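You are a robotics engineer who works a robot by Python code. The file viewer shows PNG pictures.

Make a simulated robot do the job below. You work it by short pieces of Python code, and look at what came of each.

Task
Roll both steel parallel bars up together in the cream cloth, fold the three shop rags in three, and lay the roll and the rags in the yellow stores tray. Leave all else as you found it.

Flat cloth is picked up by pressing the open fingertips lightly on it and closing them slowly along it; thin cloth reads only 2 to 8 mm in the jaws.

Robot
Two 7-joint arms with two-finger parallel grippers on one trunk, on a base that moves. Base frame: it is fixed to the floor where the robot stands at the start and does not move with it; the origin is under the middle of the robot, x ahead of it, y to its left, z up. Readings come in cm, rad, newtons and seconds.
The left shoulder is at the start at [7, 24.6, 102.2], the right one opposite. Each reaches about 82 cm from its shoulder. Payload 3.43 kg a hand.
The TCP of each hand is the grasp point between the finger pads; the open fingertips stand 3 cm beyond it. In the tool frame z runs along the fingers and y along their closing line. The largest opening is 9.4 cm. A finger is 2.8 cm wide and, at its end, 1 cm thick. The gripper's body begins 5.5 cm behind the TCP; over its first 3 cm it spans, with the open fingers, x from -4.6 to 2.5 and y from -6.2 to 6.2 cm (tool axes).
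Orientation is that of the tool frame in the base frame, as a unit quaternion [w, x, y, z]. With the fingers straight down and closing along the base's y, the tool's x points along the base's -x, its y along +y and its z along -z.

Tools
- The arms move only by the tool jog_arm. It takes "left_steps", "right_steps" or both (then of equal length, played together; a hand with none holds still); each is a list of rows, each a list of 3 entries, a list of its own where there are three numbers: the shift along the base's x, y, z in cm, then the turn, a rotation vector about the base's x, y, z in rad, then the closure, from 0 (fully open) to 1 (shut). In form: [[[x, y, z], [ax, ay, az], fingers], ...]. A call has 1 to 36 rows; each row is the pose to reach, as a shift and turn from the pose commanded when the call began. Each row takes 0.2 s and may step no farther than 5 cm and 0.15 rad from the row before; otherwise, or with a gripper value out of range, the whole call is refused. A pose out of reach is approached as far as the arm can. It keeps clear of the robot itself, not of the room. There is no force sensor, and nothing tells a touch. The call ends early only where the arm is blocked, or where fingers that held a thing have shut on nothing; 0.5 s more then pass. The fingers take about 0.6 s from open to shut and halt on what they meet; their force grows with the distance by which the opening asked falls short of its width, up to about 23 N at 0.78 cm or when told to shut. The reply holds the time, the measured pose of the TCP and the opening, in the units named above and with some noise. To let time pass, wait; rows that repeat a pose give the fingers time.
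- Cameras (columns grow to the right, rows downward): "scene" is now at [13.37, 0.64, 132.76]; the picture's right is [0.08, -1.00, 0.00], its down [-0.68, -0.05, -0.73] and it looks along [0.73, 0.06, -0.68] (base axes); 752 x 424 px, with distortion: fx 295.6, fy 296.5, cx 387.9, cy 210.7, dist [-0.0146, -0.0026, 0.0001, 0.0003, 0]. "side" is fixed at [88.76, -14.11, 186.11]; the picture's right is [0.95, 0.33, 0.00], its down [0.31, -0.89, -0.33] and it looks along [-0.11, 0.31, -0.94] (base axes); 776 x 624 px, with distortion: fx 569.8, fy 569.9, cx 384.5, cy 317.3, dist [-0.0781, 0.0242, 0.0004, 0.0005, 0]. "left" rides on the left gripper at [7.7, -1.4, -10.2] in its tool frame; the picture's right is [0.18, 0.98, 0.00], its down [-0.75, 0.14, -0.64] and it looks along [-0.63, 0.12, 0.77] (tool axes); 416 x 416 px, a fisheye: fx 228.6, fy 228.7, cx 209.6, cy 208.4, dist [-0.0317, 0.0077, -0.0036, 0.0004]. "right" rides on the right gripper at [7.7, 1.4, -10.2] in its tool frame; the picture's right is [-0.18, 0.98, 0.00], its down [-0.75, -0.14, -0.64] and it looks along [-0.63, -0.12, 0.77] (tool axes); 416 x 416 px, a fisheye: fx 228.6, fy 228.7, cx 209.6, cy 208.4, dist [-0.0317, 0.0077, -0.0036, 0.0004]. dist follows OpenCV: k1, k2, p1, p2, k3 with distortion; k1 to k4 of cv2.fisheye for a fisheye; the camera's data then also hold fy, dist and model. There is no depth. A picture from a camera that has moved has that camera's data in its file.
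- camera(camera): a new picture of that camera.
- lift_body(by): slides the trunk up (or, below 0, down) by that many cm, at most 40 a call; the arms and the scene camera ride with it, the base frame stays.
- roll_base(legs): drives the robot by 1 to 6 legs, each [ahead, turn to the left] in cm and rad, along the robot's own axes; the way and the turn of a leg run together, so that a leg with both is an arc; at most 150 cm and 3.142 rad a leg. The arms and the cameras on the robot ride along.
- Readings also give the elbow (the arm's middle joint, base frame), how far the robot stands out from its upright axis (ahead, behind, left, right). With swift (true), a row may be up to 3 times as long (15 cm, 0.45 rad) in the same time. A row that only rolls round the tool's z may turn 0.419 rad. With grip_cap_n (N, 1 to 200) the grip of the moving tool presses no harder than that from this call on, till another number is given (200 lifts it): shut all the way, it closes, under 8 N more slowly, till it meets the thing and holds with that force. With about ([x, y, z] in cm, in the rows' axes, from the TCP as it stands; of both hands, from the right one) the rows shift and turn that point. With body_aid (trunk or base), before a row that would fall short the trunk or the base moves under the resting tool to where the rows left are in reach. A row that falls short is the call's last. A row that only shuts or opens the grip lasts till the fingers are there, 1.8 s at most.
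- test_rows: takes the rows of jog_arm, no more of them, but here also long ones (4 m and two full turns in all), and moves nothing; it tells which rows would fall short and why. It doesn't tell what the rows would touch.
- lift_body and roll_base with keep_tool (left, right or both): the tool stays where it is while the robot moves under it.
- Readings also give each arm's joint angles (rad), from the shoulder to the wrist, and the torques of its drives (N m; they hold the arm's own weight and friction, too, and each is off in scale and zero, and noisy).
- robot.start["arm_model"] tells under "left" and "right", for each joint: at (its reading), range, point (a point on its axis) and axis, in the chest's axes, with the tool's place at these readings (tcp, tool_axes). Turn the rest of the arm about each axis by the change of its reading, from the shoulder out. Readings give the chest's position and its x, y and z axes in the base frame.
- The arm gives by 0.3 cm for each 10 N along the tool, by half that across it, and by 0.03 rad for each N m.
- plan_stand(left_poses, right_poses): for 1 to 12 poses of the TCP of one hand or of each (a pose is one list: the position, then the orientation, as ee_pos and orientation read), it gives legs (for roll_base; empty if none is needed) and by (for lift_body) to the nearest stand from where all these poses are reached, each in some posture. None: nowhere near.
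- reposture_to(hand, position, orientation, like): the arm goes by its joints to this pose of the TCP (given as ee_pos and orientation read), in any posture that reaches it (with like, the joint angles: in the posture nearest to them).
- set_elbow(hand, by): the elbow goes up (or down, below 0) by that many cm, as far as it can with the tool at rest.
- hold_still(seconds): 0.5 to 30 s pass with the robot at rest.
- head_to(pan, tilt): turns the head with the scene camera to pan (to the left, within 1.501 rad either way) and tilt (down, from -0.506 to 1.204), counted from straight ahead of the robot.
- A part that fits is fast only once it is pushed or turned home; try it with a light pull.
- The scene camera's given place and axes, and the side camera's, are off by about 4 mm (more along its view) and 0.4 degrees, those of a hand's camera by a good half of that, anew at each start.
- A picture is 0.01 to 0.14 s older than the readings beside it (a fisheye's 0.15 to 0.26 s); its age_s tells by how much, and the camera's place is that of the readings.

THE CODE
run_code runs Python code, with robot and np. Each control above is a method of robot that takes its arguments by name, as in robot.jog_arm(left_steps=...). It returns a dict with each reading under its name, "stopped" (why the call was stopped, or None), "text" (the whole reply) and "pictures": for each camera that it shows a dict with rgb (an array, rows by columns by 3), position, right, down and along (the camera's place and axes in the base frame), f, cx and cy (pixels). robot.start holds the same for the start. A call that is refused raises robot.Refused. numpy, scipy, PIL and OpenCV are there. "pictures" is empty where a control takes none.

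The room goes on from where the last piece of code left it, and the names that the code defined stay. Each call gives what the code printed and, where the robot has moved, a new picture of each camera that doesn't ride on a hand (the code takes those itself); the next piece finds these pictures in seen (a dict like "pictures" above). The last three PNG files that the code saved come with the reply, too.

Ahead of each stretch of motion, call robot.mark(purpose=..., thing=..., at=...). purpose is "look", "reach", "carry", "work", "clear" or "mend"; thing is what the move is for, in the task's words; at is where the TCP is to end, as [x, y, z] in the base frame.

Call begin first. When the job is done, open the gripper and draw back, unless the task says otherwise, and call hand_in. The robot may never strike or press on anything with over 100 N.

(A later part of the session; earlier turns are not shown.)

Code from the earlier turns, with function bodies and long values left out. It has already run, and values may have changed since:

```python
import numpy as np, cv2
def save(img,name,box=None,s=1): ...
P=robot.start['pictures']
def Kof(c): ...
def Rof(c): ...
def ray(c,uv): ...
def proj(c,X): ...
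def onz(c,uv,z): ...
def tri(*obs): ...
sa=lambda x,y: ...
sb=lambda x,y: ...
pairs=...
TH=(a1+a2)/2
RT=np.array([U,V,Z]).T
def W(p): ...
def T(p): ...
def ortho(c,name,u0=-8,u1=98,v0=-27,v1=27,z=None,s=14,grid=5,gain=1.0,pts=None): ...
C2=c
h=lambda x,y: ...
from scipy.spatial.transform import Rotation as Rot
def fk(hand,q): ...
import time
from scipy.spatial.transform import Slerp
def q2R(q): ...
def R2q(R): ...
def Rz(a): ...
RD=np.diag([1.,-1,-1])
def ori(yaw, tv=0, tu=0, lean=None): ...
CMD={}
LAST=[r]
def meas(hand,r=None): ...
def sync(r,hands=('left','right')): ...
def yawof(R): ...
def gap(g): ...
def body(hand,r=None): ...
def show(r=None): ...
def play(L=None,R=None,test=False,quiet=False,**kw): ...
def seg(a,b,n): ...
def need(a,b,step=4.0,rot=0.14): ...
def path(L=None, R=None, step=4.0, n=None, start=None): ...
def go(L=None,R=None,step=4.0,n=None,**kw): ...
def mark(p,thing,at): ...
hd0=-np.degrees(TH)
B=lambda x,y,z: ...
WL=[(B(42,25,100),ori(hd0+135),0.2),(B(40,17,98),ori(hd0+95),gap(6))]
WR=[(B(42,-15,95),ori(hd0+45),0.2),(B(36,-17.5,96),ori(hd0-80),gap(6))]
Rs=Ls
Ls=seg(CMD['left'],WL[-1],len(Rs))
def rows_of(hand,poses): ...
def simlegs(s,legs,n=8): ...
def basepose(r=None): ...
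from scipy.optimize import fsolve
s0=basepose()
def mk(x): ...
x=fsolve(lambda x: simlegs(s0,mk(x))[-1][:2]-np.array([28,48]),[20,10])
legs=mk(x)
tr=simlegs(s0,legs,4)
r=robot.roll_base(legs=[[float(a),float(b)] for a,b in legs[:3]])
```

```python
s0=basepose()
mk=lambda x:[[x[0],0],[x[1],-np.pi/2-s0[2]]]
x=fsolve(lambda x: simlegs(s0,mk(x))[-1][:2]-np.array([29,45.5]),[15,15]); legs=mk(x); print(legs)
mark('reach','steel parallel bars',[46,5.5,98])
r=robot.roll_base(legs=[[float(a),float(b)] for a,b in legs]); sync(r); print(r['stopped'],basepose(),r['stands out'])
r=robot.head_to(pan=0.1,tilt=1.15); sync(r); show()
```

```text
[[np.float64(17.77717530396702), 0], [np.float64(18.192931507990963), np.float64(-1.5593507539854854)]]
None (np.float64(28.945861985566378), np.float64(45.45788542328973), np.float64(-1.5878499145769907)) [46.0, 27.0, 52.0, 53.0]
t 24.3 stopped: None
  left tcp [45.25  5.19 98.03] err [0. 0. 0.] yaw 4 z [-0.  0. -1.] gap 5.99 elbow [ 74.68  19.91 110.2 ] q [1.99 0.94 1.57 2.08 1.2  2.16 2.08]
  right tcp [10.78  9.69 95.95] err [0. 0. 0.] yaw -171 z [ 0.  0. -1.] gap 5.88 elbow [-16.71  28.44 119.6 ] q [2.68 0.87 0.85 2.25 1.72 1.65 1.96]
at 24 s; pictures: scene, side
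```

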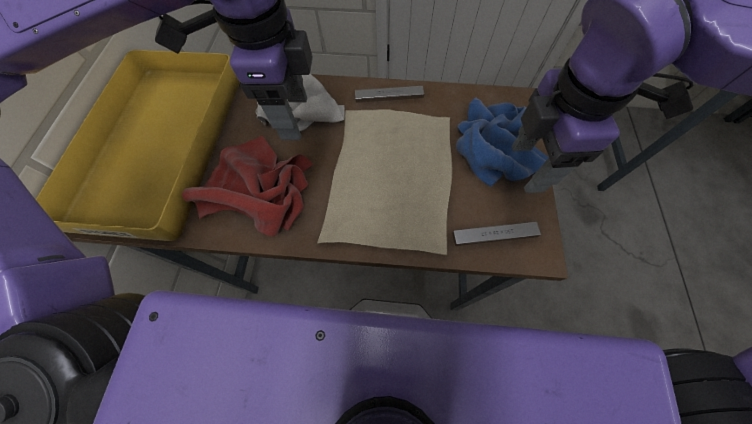

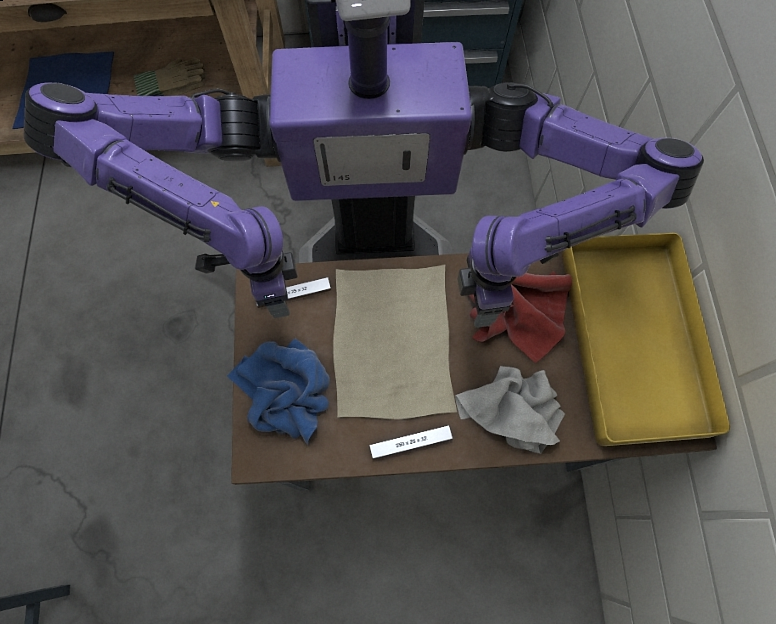

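```python
def cam(n,k=1):
    cs=[robot.camera(camera=n)['pictures'][n] for _ in range(k)]
    c=dict(cs[-1]); c['name']=n
    if k>1:
        c['rgb']=np.mean([x['rgb'].astype(float) for x in cs],0).round().astype(np.uint8)
        for f in ('position','right','down','along'): c[f]=np.mean([x[f] for x in cs],0)
    return c
t0=time.time()
c1={n:cam(n,3) for n in ('scene','side','left','right')}
print(time.time()-t0)
save(c1['scene']['rgb'],'a.png',(300,60,580,290),5)
save(c1['left']['rgb'],'b.png',None,2.5);save(c1['right']['rgb'],'c.png',None,2.5)
```

```text
4.802518367767334
at 24 s; pictures: a.png, b.png, c.png
```

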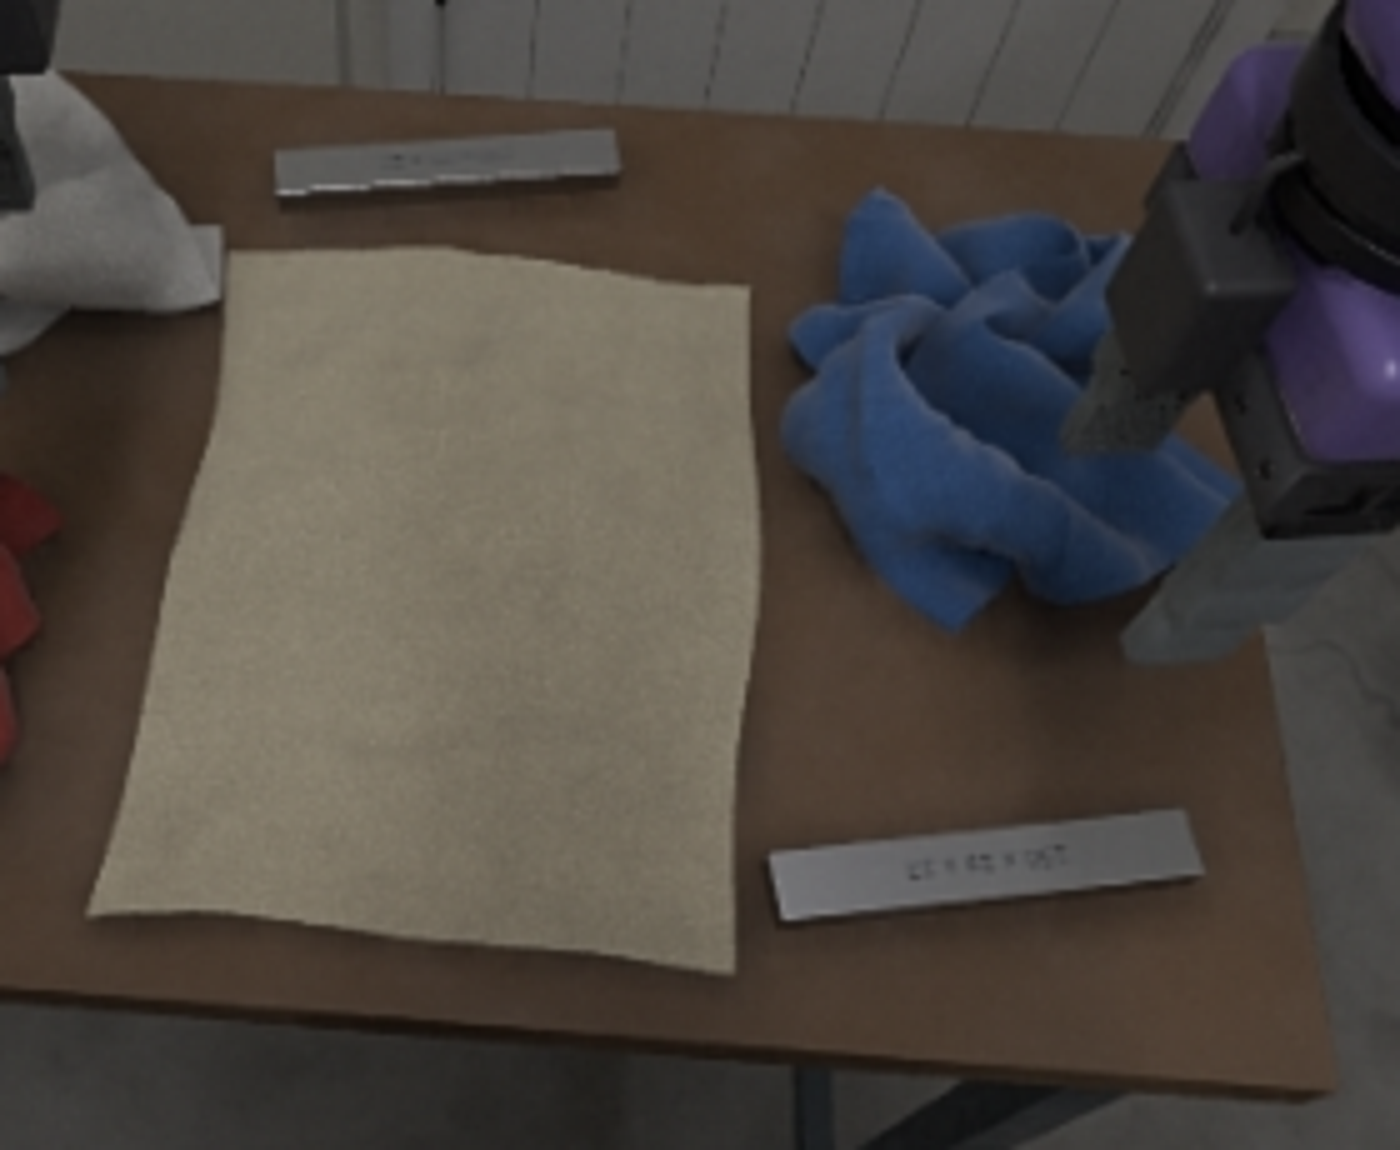

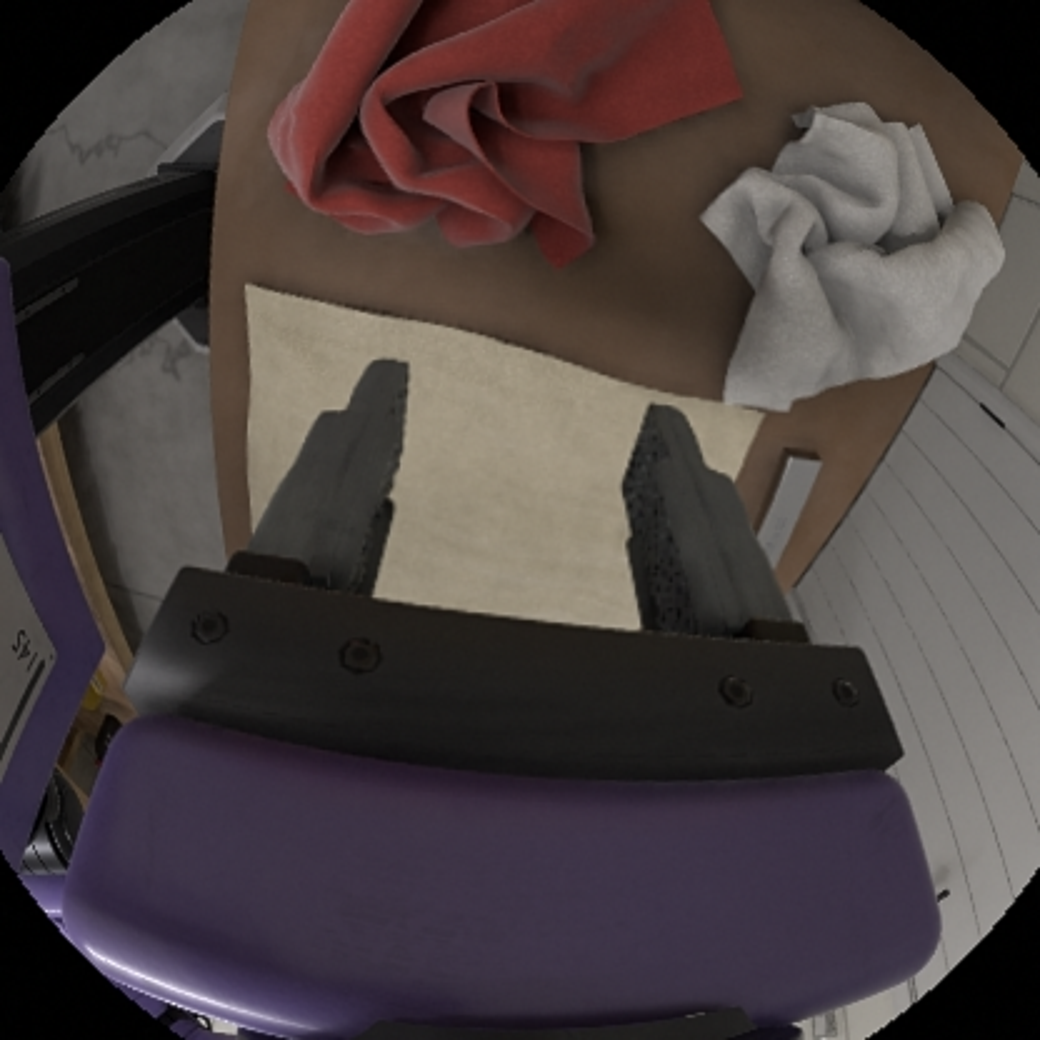

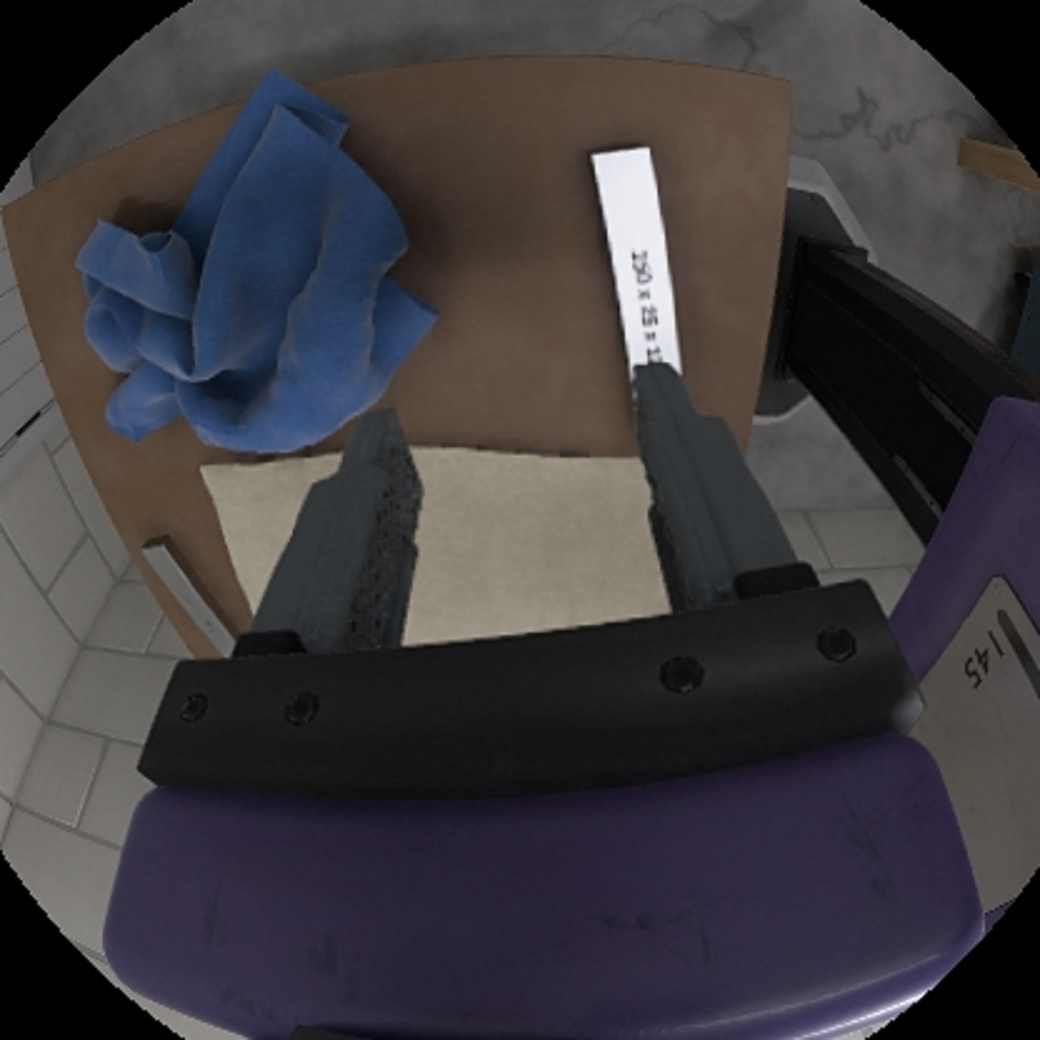

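```python
from scipy.optimize import least_squares
for k in P: P[k]['name']=k
C2['name']='scene'
def un(x0,y0,s): return lambda x,y:(x0+(x+.5)/s-.5,y0+(y+.5)/s-.5)
s1=un(300,60,5); f25=un(0,0,2.5); f2=un(0,0,2)
OBS=[]
for k,(a,b) in pairs.items():
    if k.startswith('tray'): continue
    OBS+= [(k,P['side'],sa(*a),.4),(k,P['scene'],sb(*b),.5)]
OBS.append(('table NR',P['side'],sa(65,789),.5))
for k,p in {'cloth NL':(735,974),'cloth FL':(87,916),'cloth NR':(750,287),'cloth FR':(229,252),'bar1 a':(1203,874),'bar1 b':(1185,811),'bar1 c':(781,919),'bar1 d':(769,853),'bar2 a':(620,172),'bar2 b':(613,130),'bar2 c':(277,194),'bar2 d':(275,151),'table NL':(1337,1087),'blue2':(955,632)}.items(): OBS.append((k,c1['scene'],s1(*p),.4))
for k,p in {'cloth FL':(245,284),'cloth FR':(765,412),'red tip':(744,96),'bar2 c':(788,456),'bar2 d':(822,461)}.items(): OBS.append((k,c1['left'],f25(*p),.6))
for k,p in {'cloth NR':(200,466),'bar1 a':(649,147),'bar1 b':(591,154),'table NL':(793,81),'table NR':(2,208),'blue tip':(274,68),'blue2':(439,314),'bar2 b':(143,549),'bar2 a':(160,545)}.items(): OBS.append((k,c1['right'],f25(*p),.6))
for k,p in {'cloth NL':(331,406),'bar1 a':(209,258),'bar1 b':(188,271),'table NL':(281,172),'blue tip':(62,262),'bar1 d':(281,407),'bar1 c':(300,399)}.items(): OBS.append((k,P['left'],f2(*p),.8))
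for k,p in {'table NR':(414,484),'blue tip':(677,348)}.items(): OBS.append((k,P['right'],f2(*p),.8))
for k,p in {'cloth NL':(1183,693),'cloth FL':(1225,585),'red tip':(1444,601),'bar1 c':(1200,714),'bar1 d':(1229,724)}.items(): OBS.append((k,C2,f2(*p),.7))
names=sorted({o[0] for o in OBS}); CN=['side','scene','left','right']
def adj(c,d):
    R=Rof(c); c=dict(c); c['position']=c['position']+d[:3]@R
    R2=Rot.from_rotvec(d[3:]).as_matrix()@R; c['right'],c['down'],c['along']=R2; return c
X0=np.array([tri(*[(o[1],o[2]) for o in OBS if o[0]==n])[0] for n in names])
def res(x,verbose=False):
    D=x[:24].reshape(4,6); zt=x[24]; tc=x[25]; X=dict(zip(names,x[26:].reshape(-1,3))); out=[]
    for n,c,uv,s in OBS:
        e=(proj(adj(c,D[CN.index(c['name'])]),X[n])-uv); out+=list(e/s)
        if verbose and np.linalg.norm(e)>1.2: print(n,c['name'],e)
    for i in range(4):
        k=1 if i<2 else .6
        out+=list(D[i,:3]/(np.array([.3,.3,.5])*k))+list(D[i,3:]/(.006*k))
    for n in names:
        if n.startswith('bar'): out.append((X[n][2]-zt-1.2)/.03)
        if n.startswith('table'): out.append((X[n][2]-zt)/.05)
        if n.startswith('cloth'): out.append((X[n][2]-zt-tc)/.05)
    out.append((tc-.2)/.2)
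    for b in ('bar1 ','bar2 '):
        out+=[(np.linalg.norm(X[b+'a']-X[b+'c'])-15)/.1,(np.linalg.norm(X[b+'b']-X[b+'d'])-15)/.1]
    return np.array(out)
sol=least_squares(res,np.r_[np.zeros(24),79.8,.2,X0.ravel()],loss='soft_l1'); res(sol.x,True)
DC=dict(zip(CN,sol.x[:24].reshape(4,6))); print({k:(v[:3],np.degrees(v[3:])) for k,v in DC.items()}); print('zt',sol.x[24:26], np.sqrt(np.diag(np.linalg.inv(sol.jac.T@sol.jac))[24:29]))
XP={n:T(p) for n,p in zip(names,sol.x[26:].reshape(-1,3))}
for n in names: print(n,XP[n])
```

```text
cloth FR left [-0.13  1.32]
table NL left [-1.95  1.29]
bar1 c left [2.06 0.39]
table NR right [0.77 1.06]
cloth NL scene [-1.51  0.99]
{'side': (array([ 0.01, -0.14, -0.16]), array([-0.26,  0.11,  0.07])), 'scene': (array([0.02, 0.01, 0.28]), array([-0.05, -0.34, -0.04])), 'left': (array([0.01, 0.06, 0.02]), array([ 0.14, -0.18,  0.03])), 'right': (array([0.05, 0.16, 0.26]), array([ 0.07,  0.03, -0.09]))}
zt [80.25  0.57] [0.15 0.08 0.06 0.06 0.15]
bar1 a [ 4.08 15.05 81.46]
bar1 b [ 4.48 12.68 81.45]
bar1 c [18.75 17.87 81.45]
bar1 d [19.17 15.48 81.45]
bar2 a [ 25.27 -15.64  81.45]
bar2 b [ 25.72 -17.95  81.46]
bar2 c [ 40.   -13.01  81.45]
bar2 d [ 40.44 -15.41  81.46]
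blue tip [-1.25 -0.89 80.34]
blue2 [11.9   5.76 80.75]
cloth FL [42.5  19.5  80.83]
cloth FR [ 41.76 -10.43  80.74]
cloth NL [20.32 19.81 80.9 ]
cloth NR [ 19.59 -10.05  80.84]
red tip [58.05 -2.02 80.9 ]
table NL [-0.16 21.93 80.24]
table NR [ -0.1  -20.85  80.23]
at 24 s; pictures: none, as the robot has not moved
```

```python
ZT=80.25
def cam(n,k=1):
    cs=[robot.camera(camera=n)['pictures'][n] for _ in range(k)]
    c=dict(cs[-1]); c['name']=n
    if k>1:
        c['rgb']=np.mean([x['rgb'].astype(float) for x in cs],0).round().astype(np.uint8)
        for f in ('position','right','down','along'): c[f]=np.mean([x[f] for x in cs],0)
    return adj(c,DC[n])
def tile(ims,name,s=1):
    hh=max(i.shape[0] for i in ims)
    save(np.hstack([np.pad(i,((0,hh-i.shape[0]),(0,4),(0,0))) for i in ims]),name,None,s)
def hands(name='c.png',s=2):
    a,b=cam('left'),cam('right'); tile([a['rgb'][:300],b['rgb'][:300]],name,s); return a,b
b1=np.array([11.62,15.27]); b2=np.array([32.86,-15.5])
L=[([*b2,89],ori(10),gap(5)),([*b2,83.55],None,None)]
R=[([*b1,89],ori(190.8),gap(5)),([*b1,83.55],None,None)]
t=go(L,R,step=[4,2],test=True)
if 'every row' in t['text']:
    mark('reach','steel parallel bars',[*b2,83.55])
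    go(L,R,step=[4,2])
    ca,cb=hands()
    go([(None,None,1)],[(None,None,1)])
```

```text
test: 10 rows; right hand would fall short: row 8, 9, 10 (row 8: joint 4 at its end (1 is at the shoulder); short by 0.9 cm and 0.0 rad; the last pose is in reach with the trunk moved by -5.0 cm; with body_aid the robot looks for a place from which the rows are in reach)
at 24 s; pictures: scene, side
```

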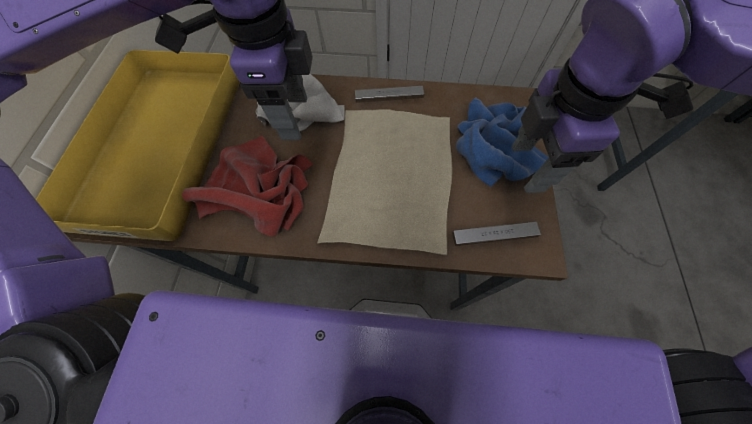

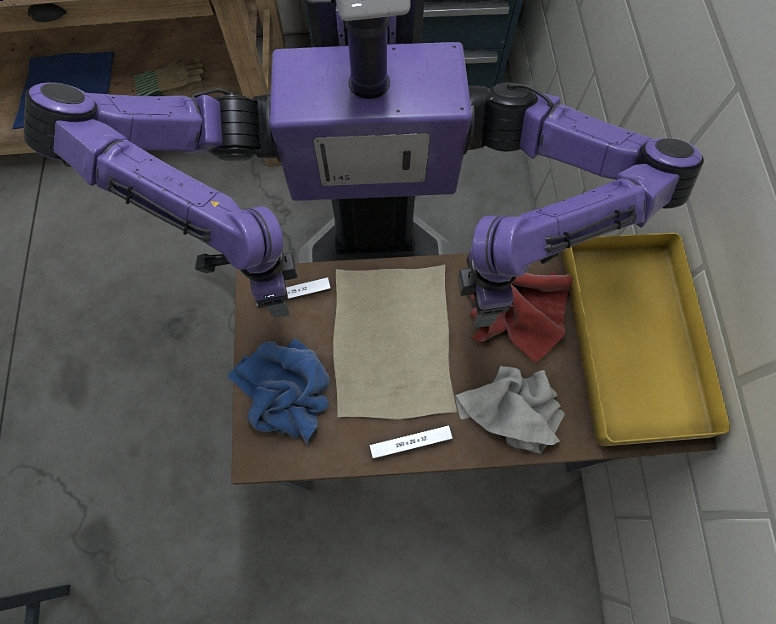

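```python
mark('reach','steel parallel bars',[*b2,83.55])
r=robot.lift_body(by=12,keep_tool='both'); sync(r); show()
t=go(L,R,step=[4,2],test=True)
if 'every row' in t['text']:
    go(L,R,step=[4,2])
    ca,cb=hands()
    go([(None,None,1)],[(None,None,1)])
```

```text
t 26.7 stopped: None
  left tcp [45.24  5.16 97.99] err [0. 0. 0.] yaw 4 z [-0.  0. -1.] gap 5.99 elbow [ 75.6   19.53 117.1 ] q [1.75 0.99 1.48 2.19 1.07 1.89 2.25]
  right tcp [10.76  9.71 95.91] err [0. 0. 0.] yaw -171 z [ 0. -0. -1.] gap 5.88 elbow [-16.37  24.07 128.5 ] q [2.44 0.84 0.72 2.35 1.52 1.32 2.22]
test: 10 rows; every row is in reach
t 29.1 stopped: None
  left tcp [ 32.77 -15.48  83.55] err [-0.09  0.02  0.  ] yaw 10 z [-0.  0. -1.] gap 5.0 elbow [ 54.33   9.35 109.8 ] q [1.43 0.15 1.42 0.93 1.08 1.62 2.07]
  right tcp [11.59 15.3  83.6 ] err [-0.03  0.03  0.05] yaw -169 z [-0. -0. -1.] gap 5.0 elbow [-14.06  18.44 124.  ] q [2.12 0.72 0.6  2.44 1.1  1.05 2.67]
t 30.7 stopped: None
  left tcp [ 32.8  -15.49  83.54] err [-0.06  0.01 -0.01] yaw 10 z [-0. -0. -1.] gap 2.48 elbow [ 54.33   9.35 109.8 ] q [1.43 0.15 1.42 0.93 1.08 1.62 2.07]
  right tcp [11.57 15.26 83.57] err [-0.05 -0.01  0.02] yaw -169 z [-0. -0. -1.] gap 2.48 elbow [-14.06  18.44 124.  ] q [2.12 0.72 0.6  2.44 1.1  1.05 2.67]
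at 31 s; pictures: scene, side, c.png
```

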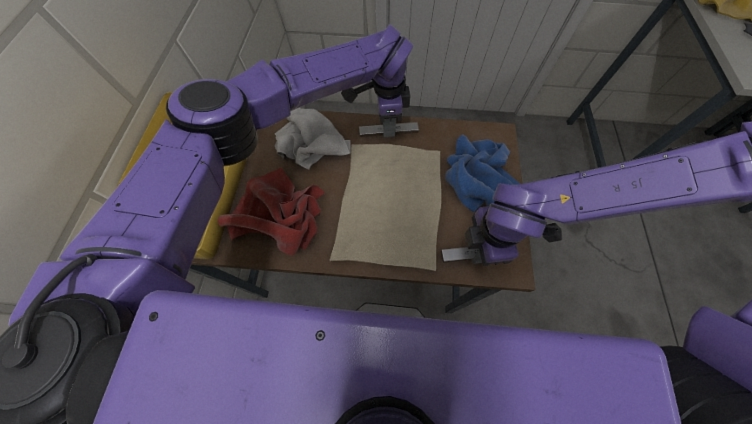

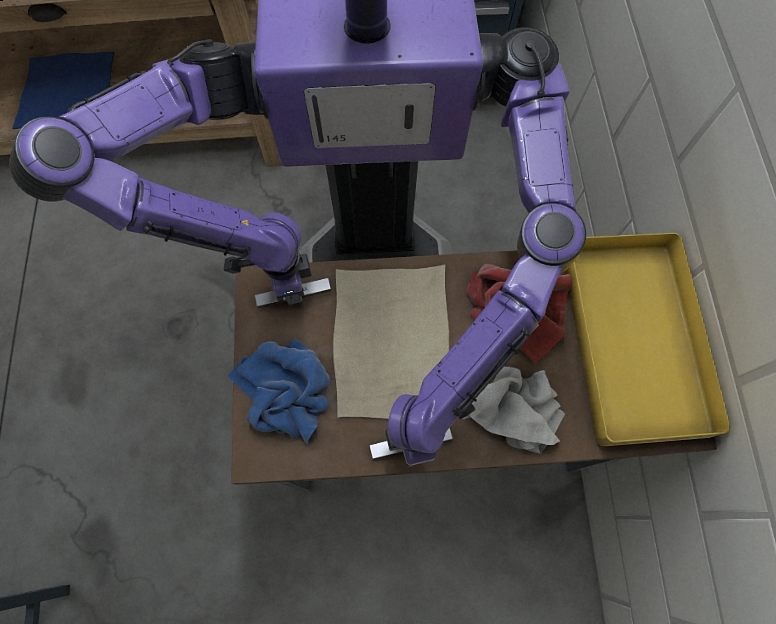

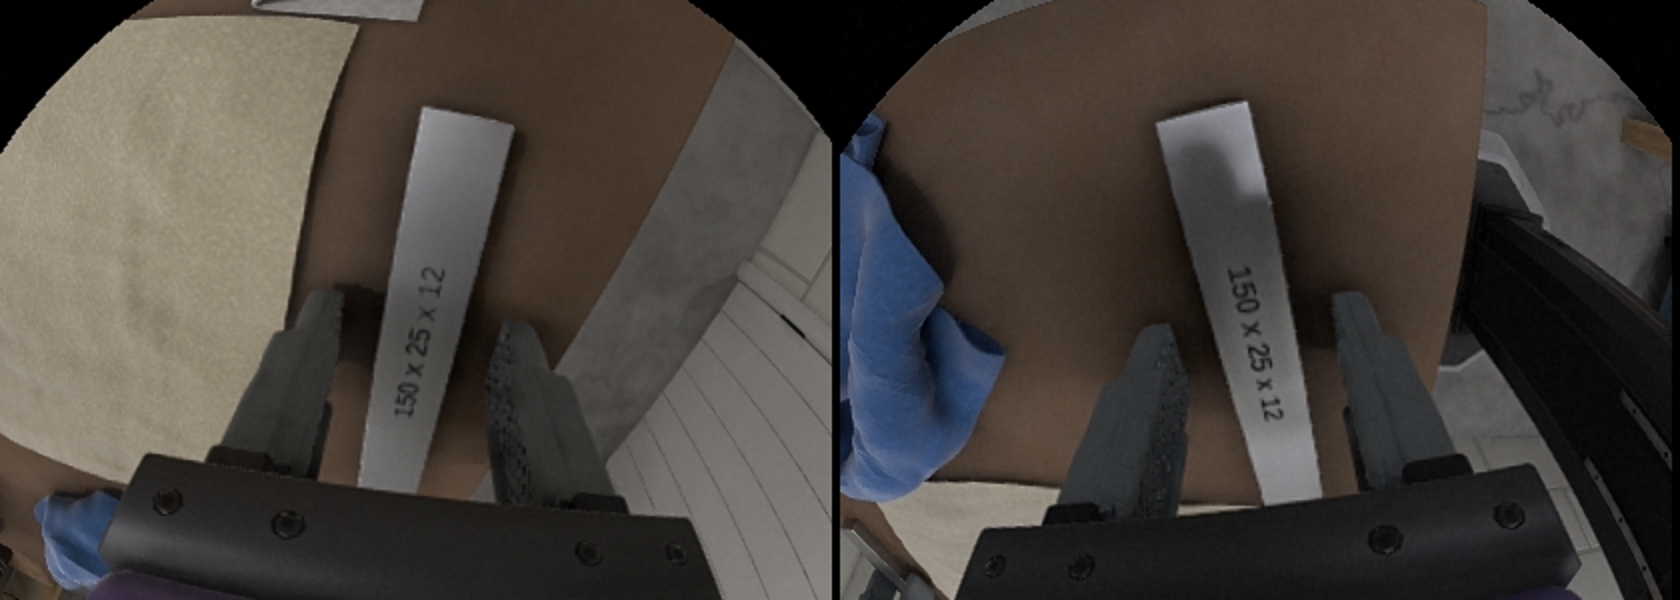

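```python
bc=np.array([31.0,-0.8])
mark('carry','steel parallel bars',[*bc,83.85])
go([([*b2,86.5],None,None),([31.3,-3,87.5],ori(1),None),([*bc,86],ori(-1),None),([*bc,84.3],None,None)],
   [([*b1,86.5],None,None),([13,13.5,89],ori(184),None),([14,12,89.5],ori(181),None),([14.5,11.5,89.5],ori(179),None)],step=[2,4,3,1.5])
def tq(hand,r=None): return np.array((r or LAST[0])[hand+'_joint torques'])
print(tq('left'))
for z in (84.0,83.8):
    go([([*bc,z],None,None)],None,quiet=True); e=meas('left')[0]-CMD['left'][0]; print(z,e,tq('left'))
    if e[2]>0.02: break
ca,cb=hands()
```

```text
t 33.0 stopped: None
  left tcp [30.97 -0.77 84.39] err [-0.03  0.03  0.09] yaw -1 z [-0. -0. -1.] gap 2.48 elbow [ 61.83  10.44 110.9 ] q [1.47 0.41 1.38 1.69 0.96 1.62 2.39]
  right tcp [14.45 11.46 89.58] err [-0.05 -0.04  0.08] yaw 179 z [-0. -0. -1.] gap 2.48 elbow [-12.92  18.83 126.5 ] q [2.2  0.69 0.77 2.35 1.37 1.17 2.69]
[15.21 -1.14  9.07  0.62 -0.21 -0.17 -0.01]
84.0 [-0.06 -0.04  0.14] [14.81 -0.87  9.18  0.13 -0.28 -0.11  0.  ]
at 34 s; pictures: scene, side, c.png
```

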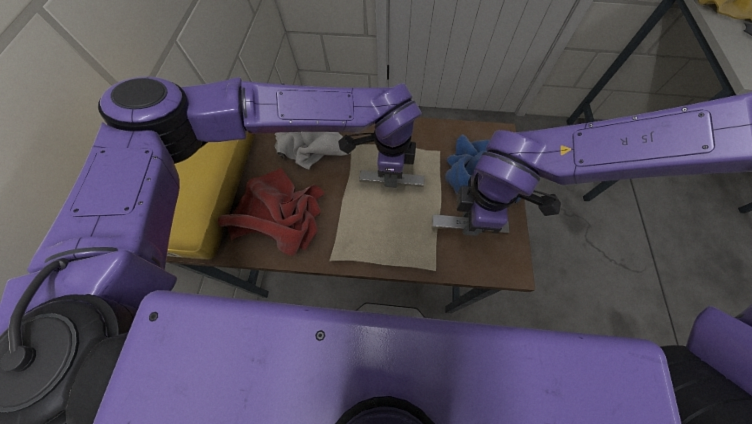

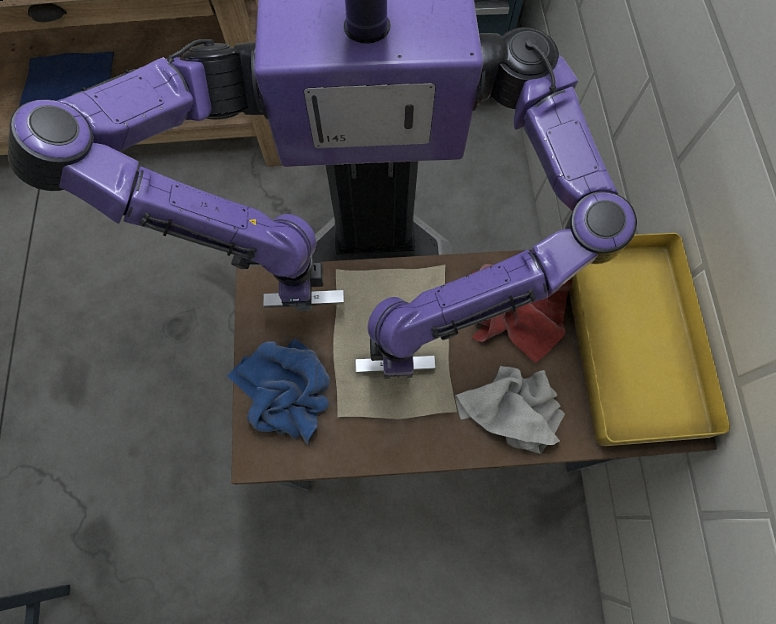

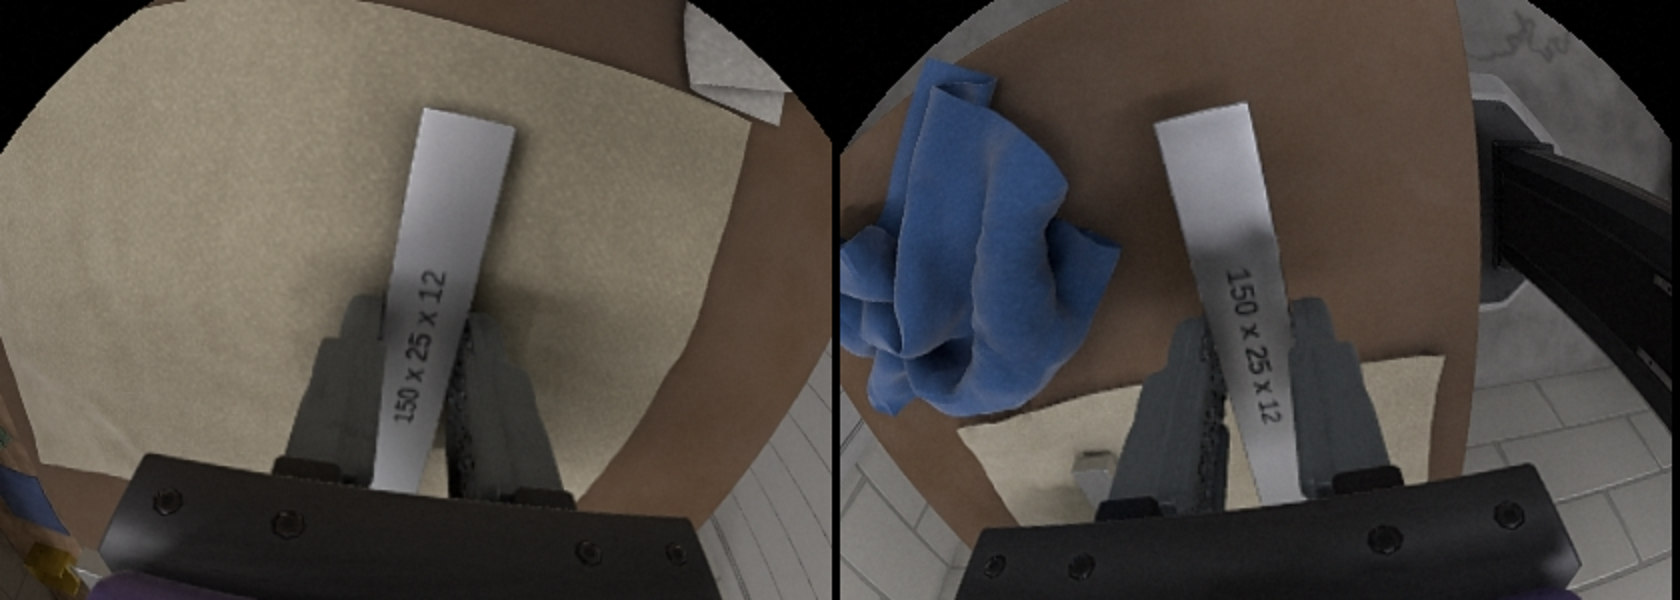

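```python
def avg(k=4):
    rs=[robot.camera(camera='left') for _ in range(k)]
    if 'left_ee_pos' not in rs[0]: return None
    return {f:np.mean([x[f] for x in rs],0) for f in ('left_ee_pos','right_ee_pos','left_joint torques','right_joint torques')}
a=avg(); print(a)
for z in (83.7,):
    go([([*bc,z],None,None)],None,quiet=True); e=meas('left')[0]-CMD['left'][0]; print(z,e,tq('left'))
print(avg())
```

```text
None
83.7 [-0.01 -0.03  0.05] [14.66 -0.36  9.15  0.74 -0.31 -0.16  0.07]
None
at 35 s; pictures: scene, side
```

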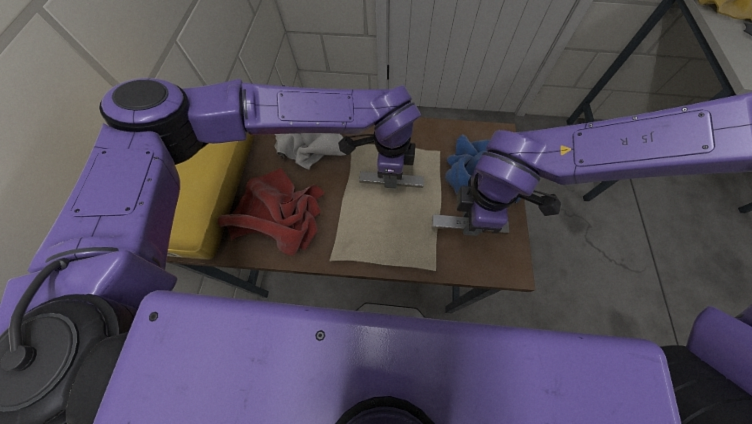

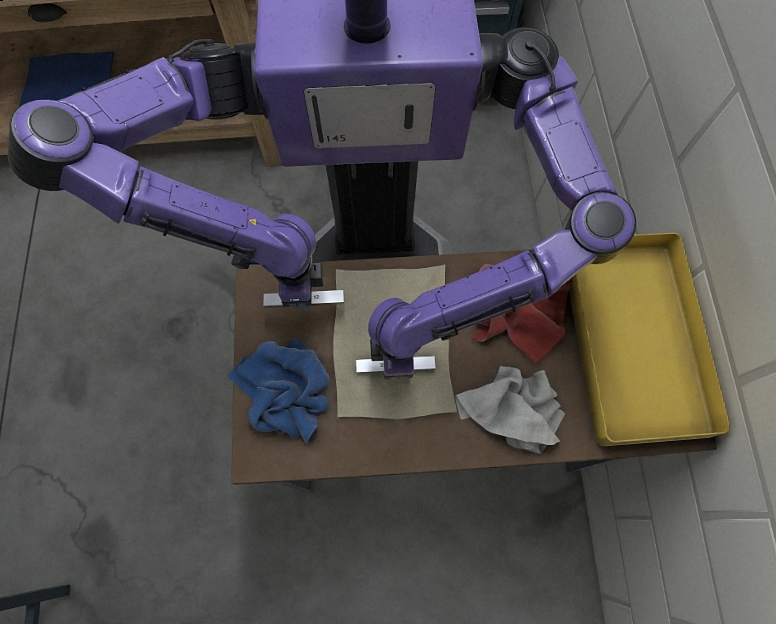

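```python
mark('clear','first steel bar',[46,-8,91])
go([(None,None,gap(4))],None,n=[2],quiet=True)
go([([*bc,87.5],None,None),([46,-8,91],ori(0),None)],None,step=[3,4],quiet=True)
mark('carry','second steel bar',[*bc,84.95])
go(None,[([29,0.5,88],None,None),([*bc,86.5],None,None)],step=[4,2],quiet=True)
ca,cb=hands(s=2); show()
```

```text
t 39.8 stopped: None
  left tcp [45.95 -7.96 91.08] err [-0.05  0.04  0.08] yaw 0 z [-0. -0. -1.] gap 3.96 elbow [ 70.47  14.52 115.2 ] q [1.64 0.74 1.37 1.65 1.09 1.7  1.98]
  right tcp [30.98 -0.79 86.56] err [-0.02  0.01  0.06] yaw 179 z [ 0. -0. -1.] gap 2.48 elbow [  3.24  10.56 120.9 ] q [1.85 0.1  1.01 1.56 1.55 1.25 2.52]
at 40 s; pictures: scene, side, c.png
```

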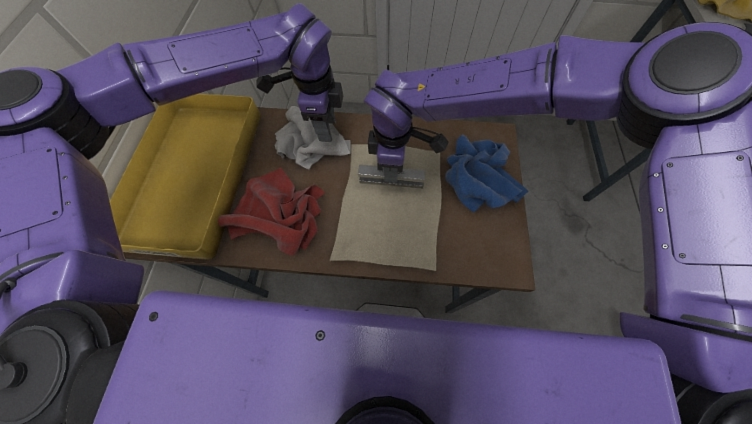

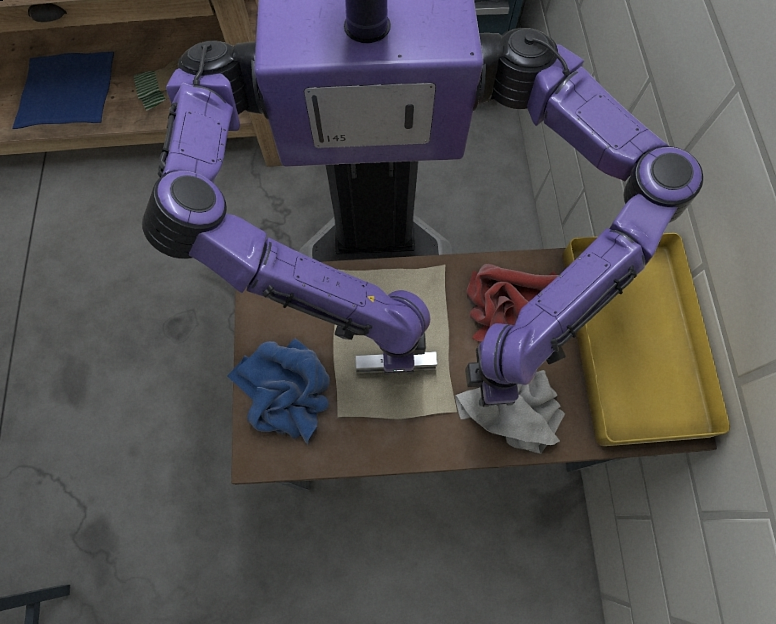

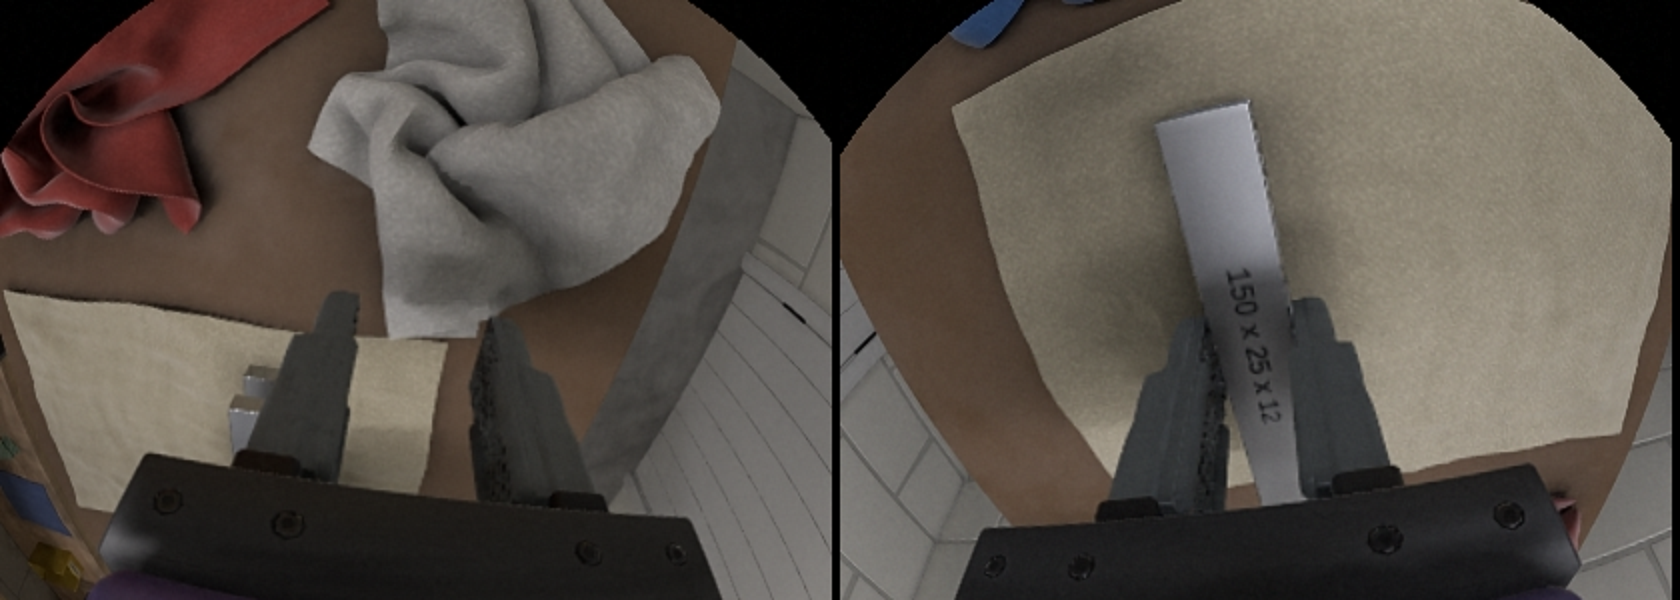

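```python
go(None,[([*bc,84.92],None,None)],step=1.0,quiet=True); print(meas('right')[0])
mark('reach','cream cloth',[23.5,-8.5,83.3])
go(None,[(None,None,gap(3.8))],n=[2],quiet=True)
go([([43,-8.5,90],None,gap(3)),([38.5,-8.7,87],ori(-1),gap(2.8)),([38.5,-8.7,84.2],None,None)],
   [([*bc,88.5],None,None),([23.5,-8.5,87.5],None,gap(2.8)),([23.5,-8.5,84.2],None,None)],step=[3,4,2])
ca,cb=hands()
def jac(hand,r=None):
    r=r or LAST[0]; pts,Rt,ax=fk(hand,r[hand+'_joint angles']); A=np.array(r['chest axes'])@RT
    return (np.cross(ax,(pts[7]+3*Rt[:,2]-pts[:7])/100))@A
def dF(hand,r0,r1):
    J=jac(hand,r1); w=1/np.array([.25,.25,.15,.15,.05,.05,.05])
    return -np.linalg.lstsq(J*w[:,None],(tq(hand,r1)-tq(hand,r0))*w,rcond=None)[0]
print(T(onz(ca,f2(330,200),80.4)))
```

```text
[30.99 -0.84 84.95]
t 43.5 stopped: None
  left tcp [38.44 -8.61 84.25] err [-0.06  0.09  0.05] yaw -1 z [ 0.  0. -1.] gap 2.96 elbow [ 64.24  11.27 111.2 ] q [1.48 0.5  1.39 1.48 1.03 1.6  2.09]
  right tcp [23.45 -8.48 84.23] err [-0.05  0.02  0.03] yaw 179 z [ 0. -0. -1.] gap 2.77 elbow [  0.24  10.4  118.7 ] q [1.78 0.2  0.94 1.37 1.59 1.24 2.23]
[42.6  -5.14 80.4 ]
at 44 s; pictures: scene, side, c.png
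```

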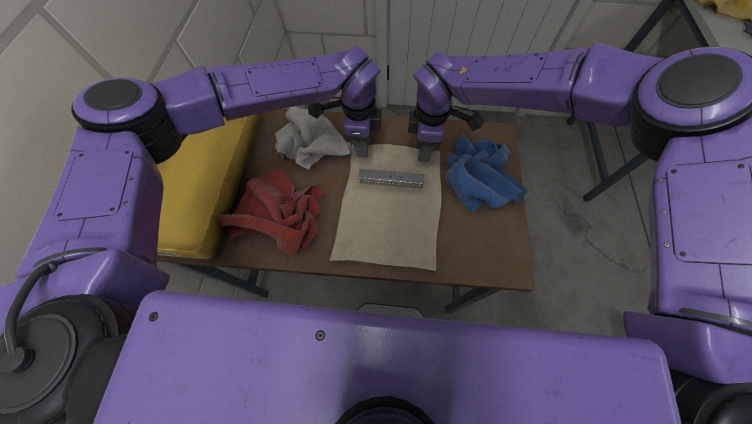

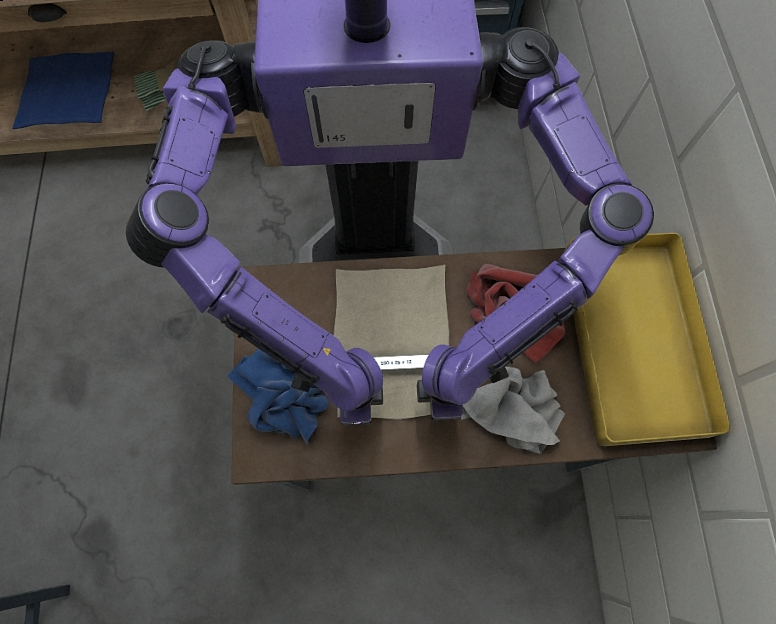

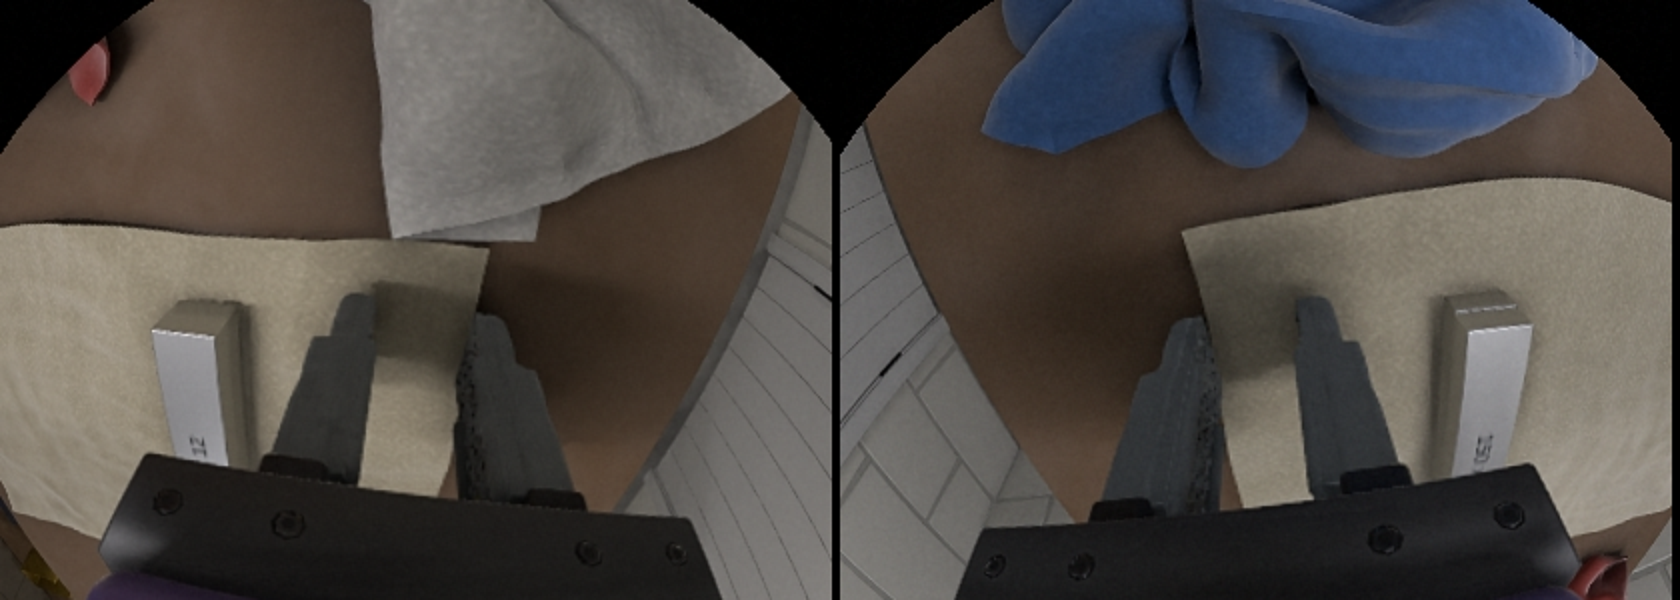

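```python
go([([38.5,-8.25,83.6],None,None)],[([23.5,-8.0,83.6],None,None)],quiet=True); r0=LAST[0]
print(meas('left')[0],meas('right')[0])
done={'left':False,'right':False}
for z in (83.35,83.15,82.95,82.8):
    go(None if done['left'] else [([38.5,-8.25,z],None,None)],None if done['right'] else [([23.5,-8.0,z],None,None)],quiet=True)
    for hd in done:
        F=dF(hd,r0,LAST[0]); print(z,hd,meas(hd)[0],F)
        if F[2]>3.5 or meas(hd)[0][2]-CMD[hd][0][2]>0.2: done[hd]=True
    if all(done.values()): break
ca,cb=hands()
```

```text
[38.45 -8.19 83.67] [23.44 -7.97 83.66]
83.35 left [38.45 -8.23 83.45] [0.4  0.43 0.61]
83.35 right [23.45 -8.01 83.42] [-0.71  0.83  2.49]
83.15 left [38.44 -8.16 83.24] [-0.37 -0.23 -0.34]
83.15 right [23.46 -8.03 83.19] [-0.17  0.08  1.09]
82.95 left [38.43 -8.18 83.19] [0.6  0.49 3.31]
82.95 right [23.46 -8.03 83.14] [-1.16  1.27  5.91]
at 46 s; pictures: scene, side, c.png
```

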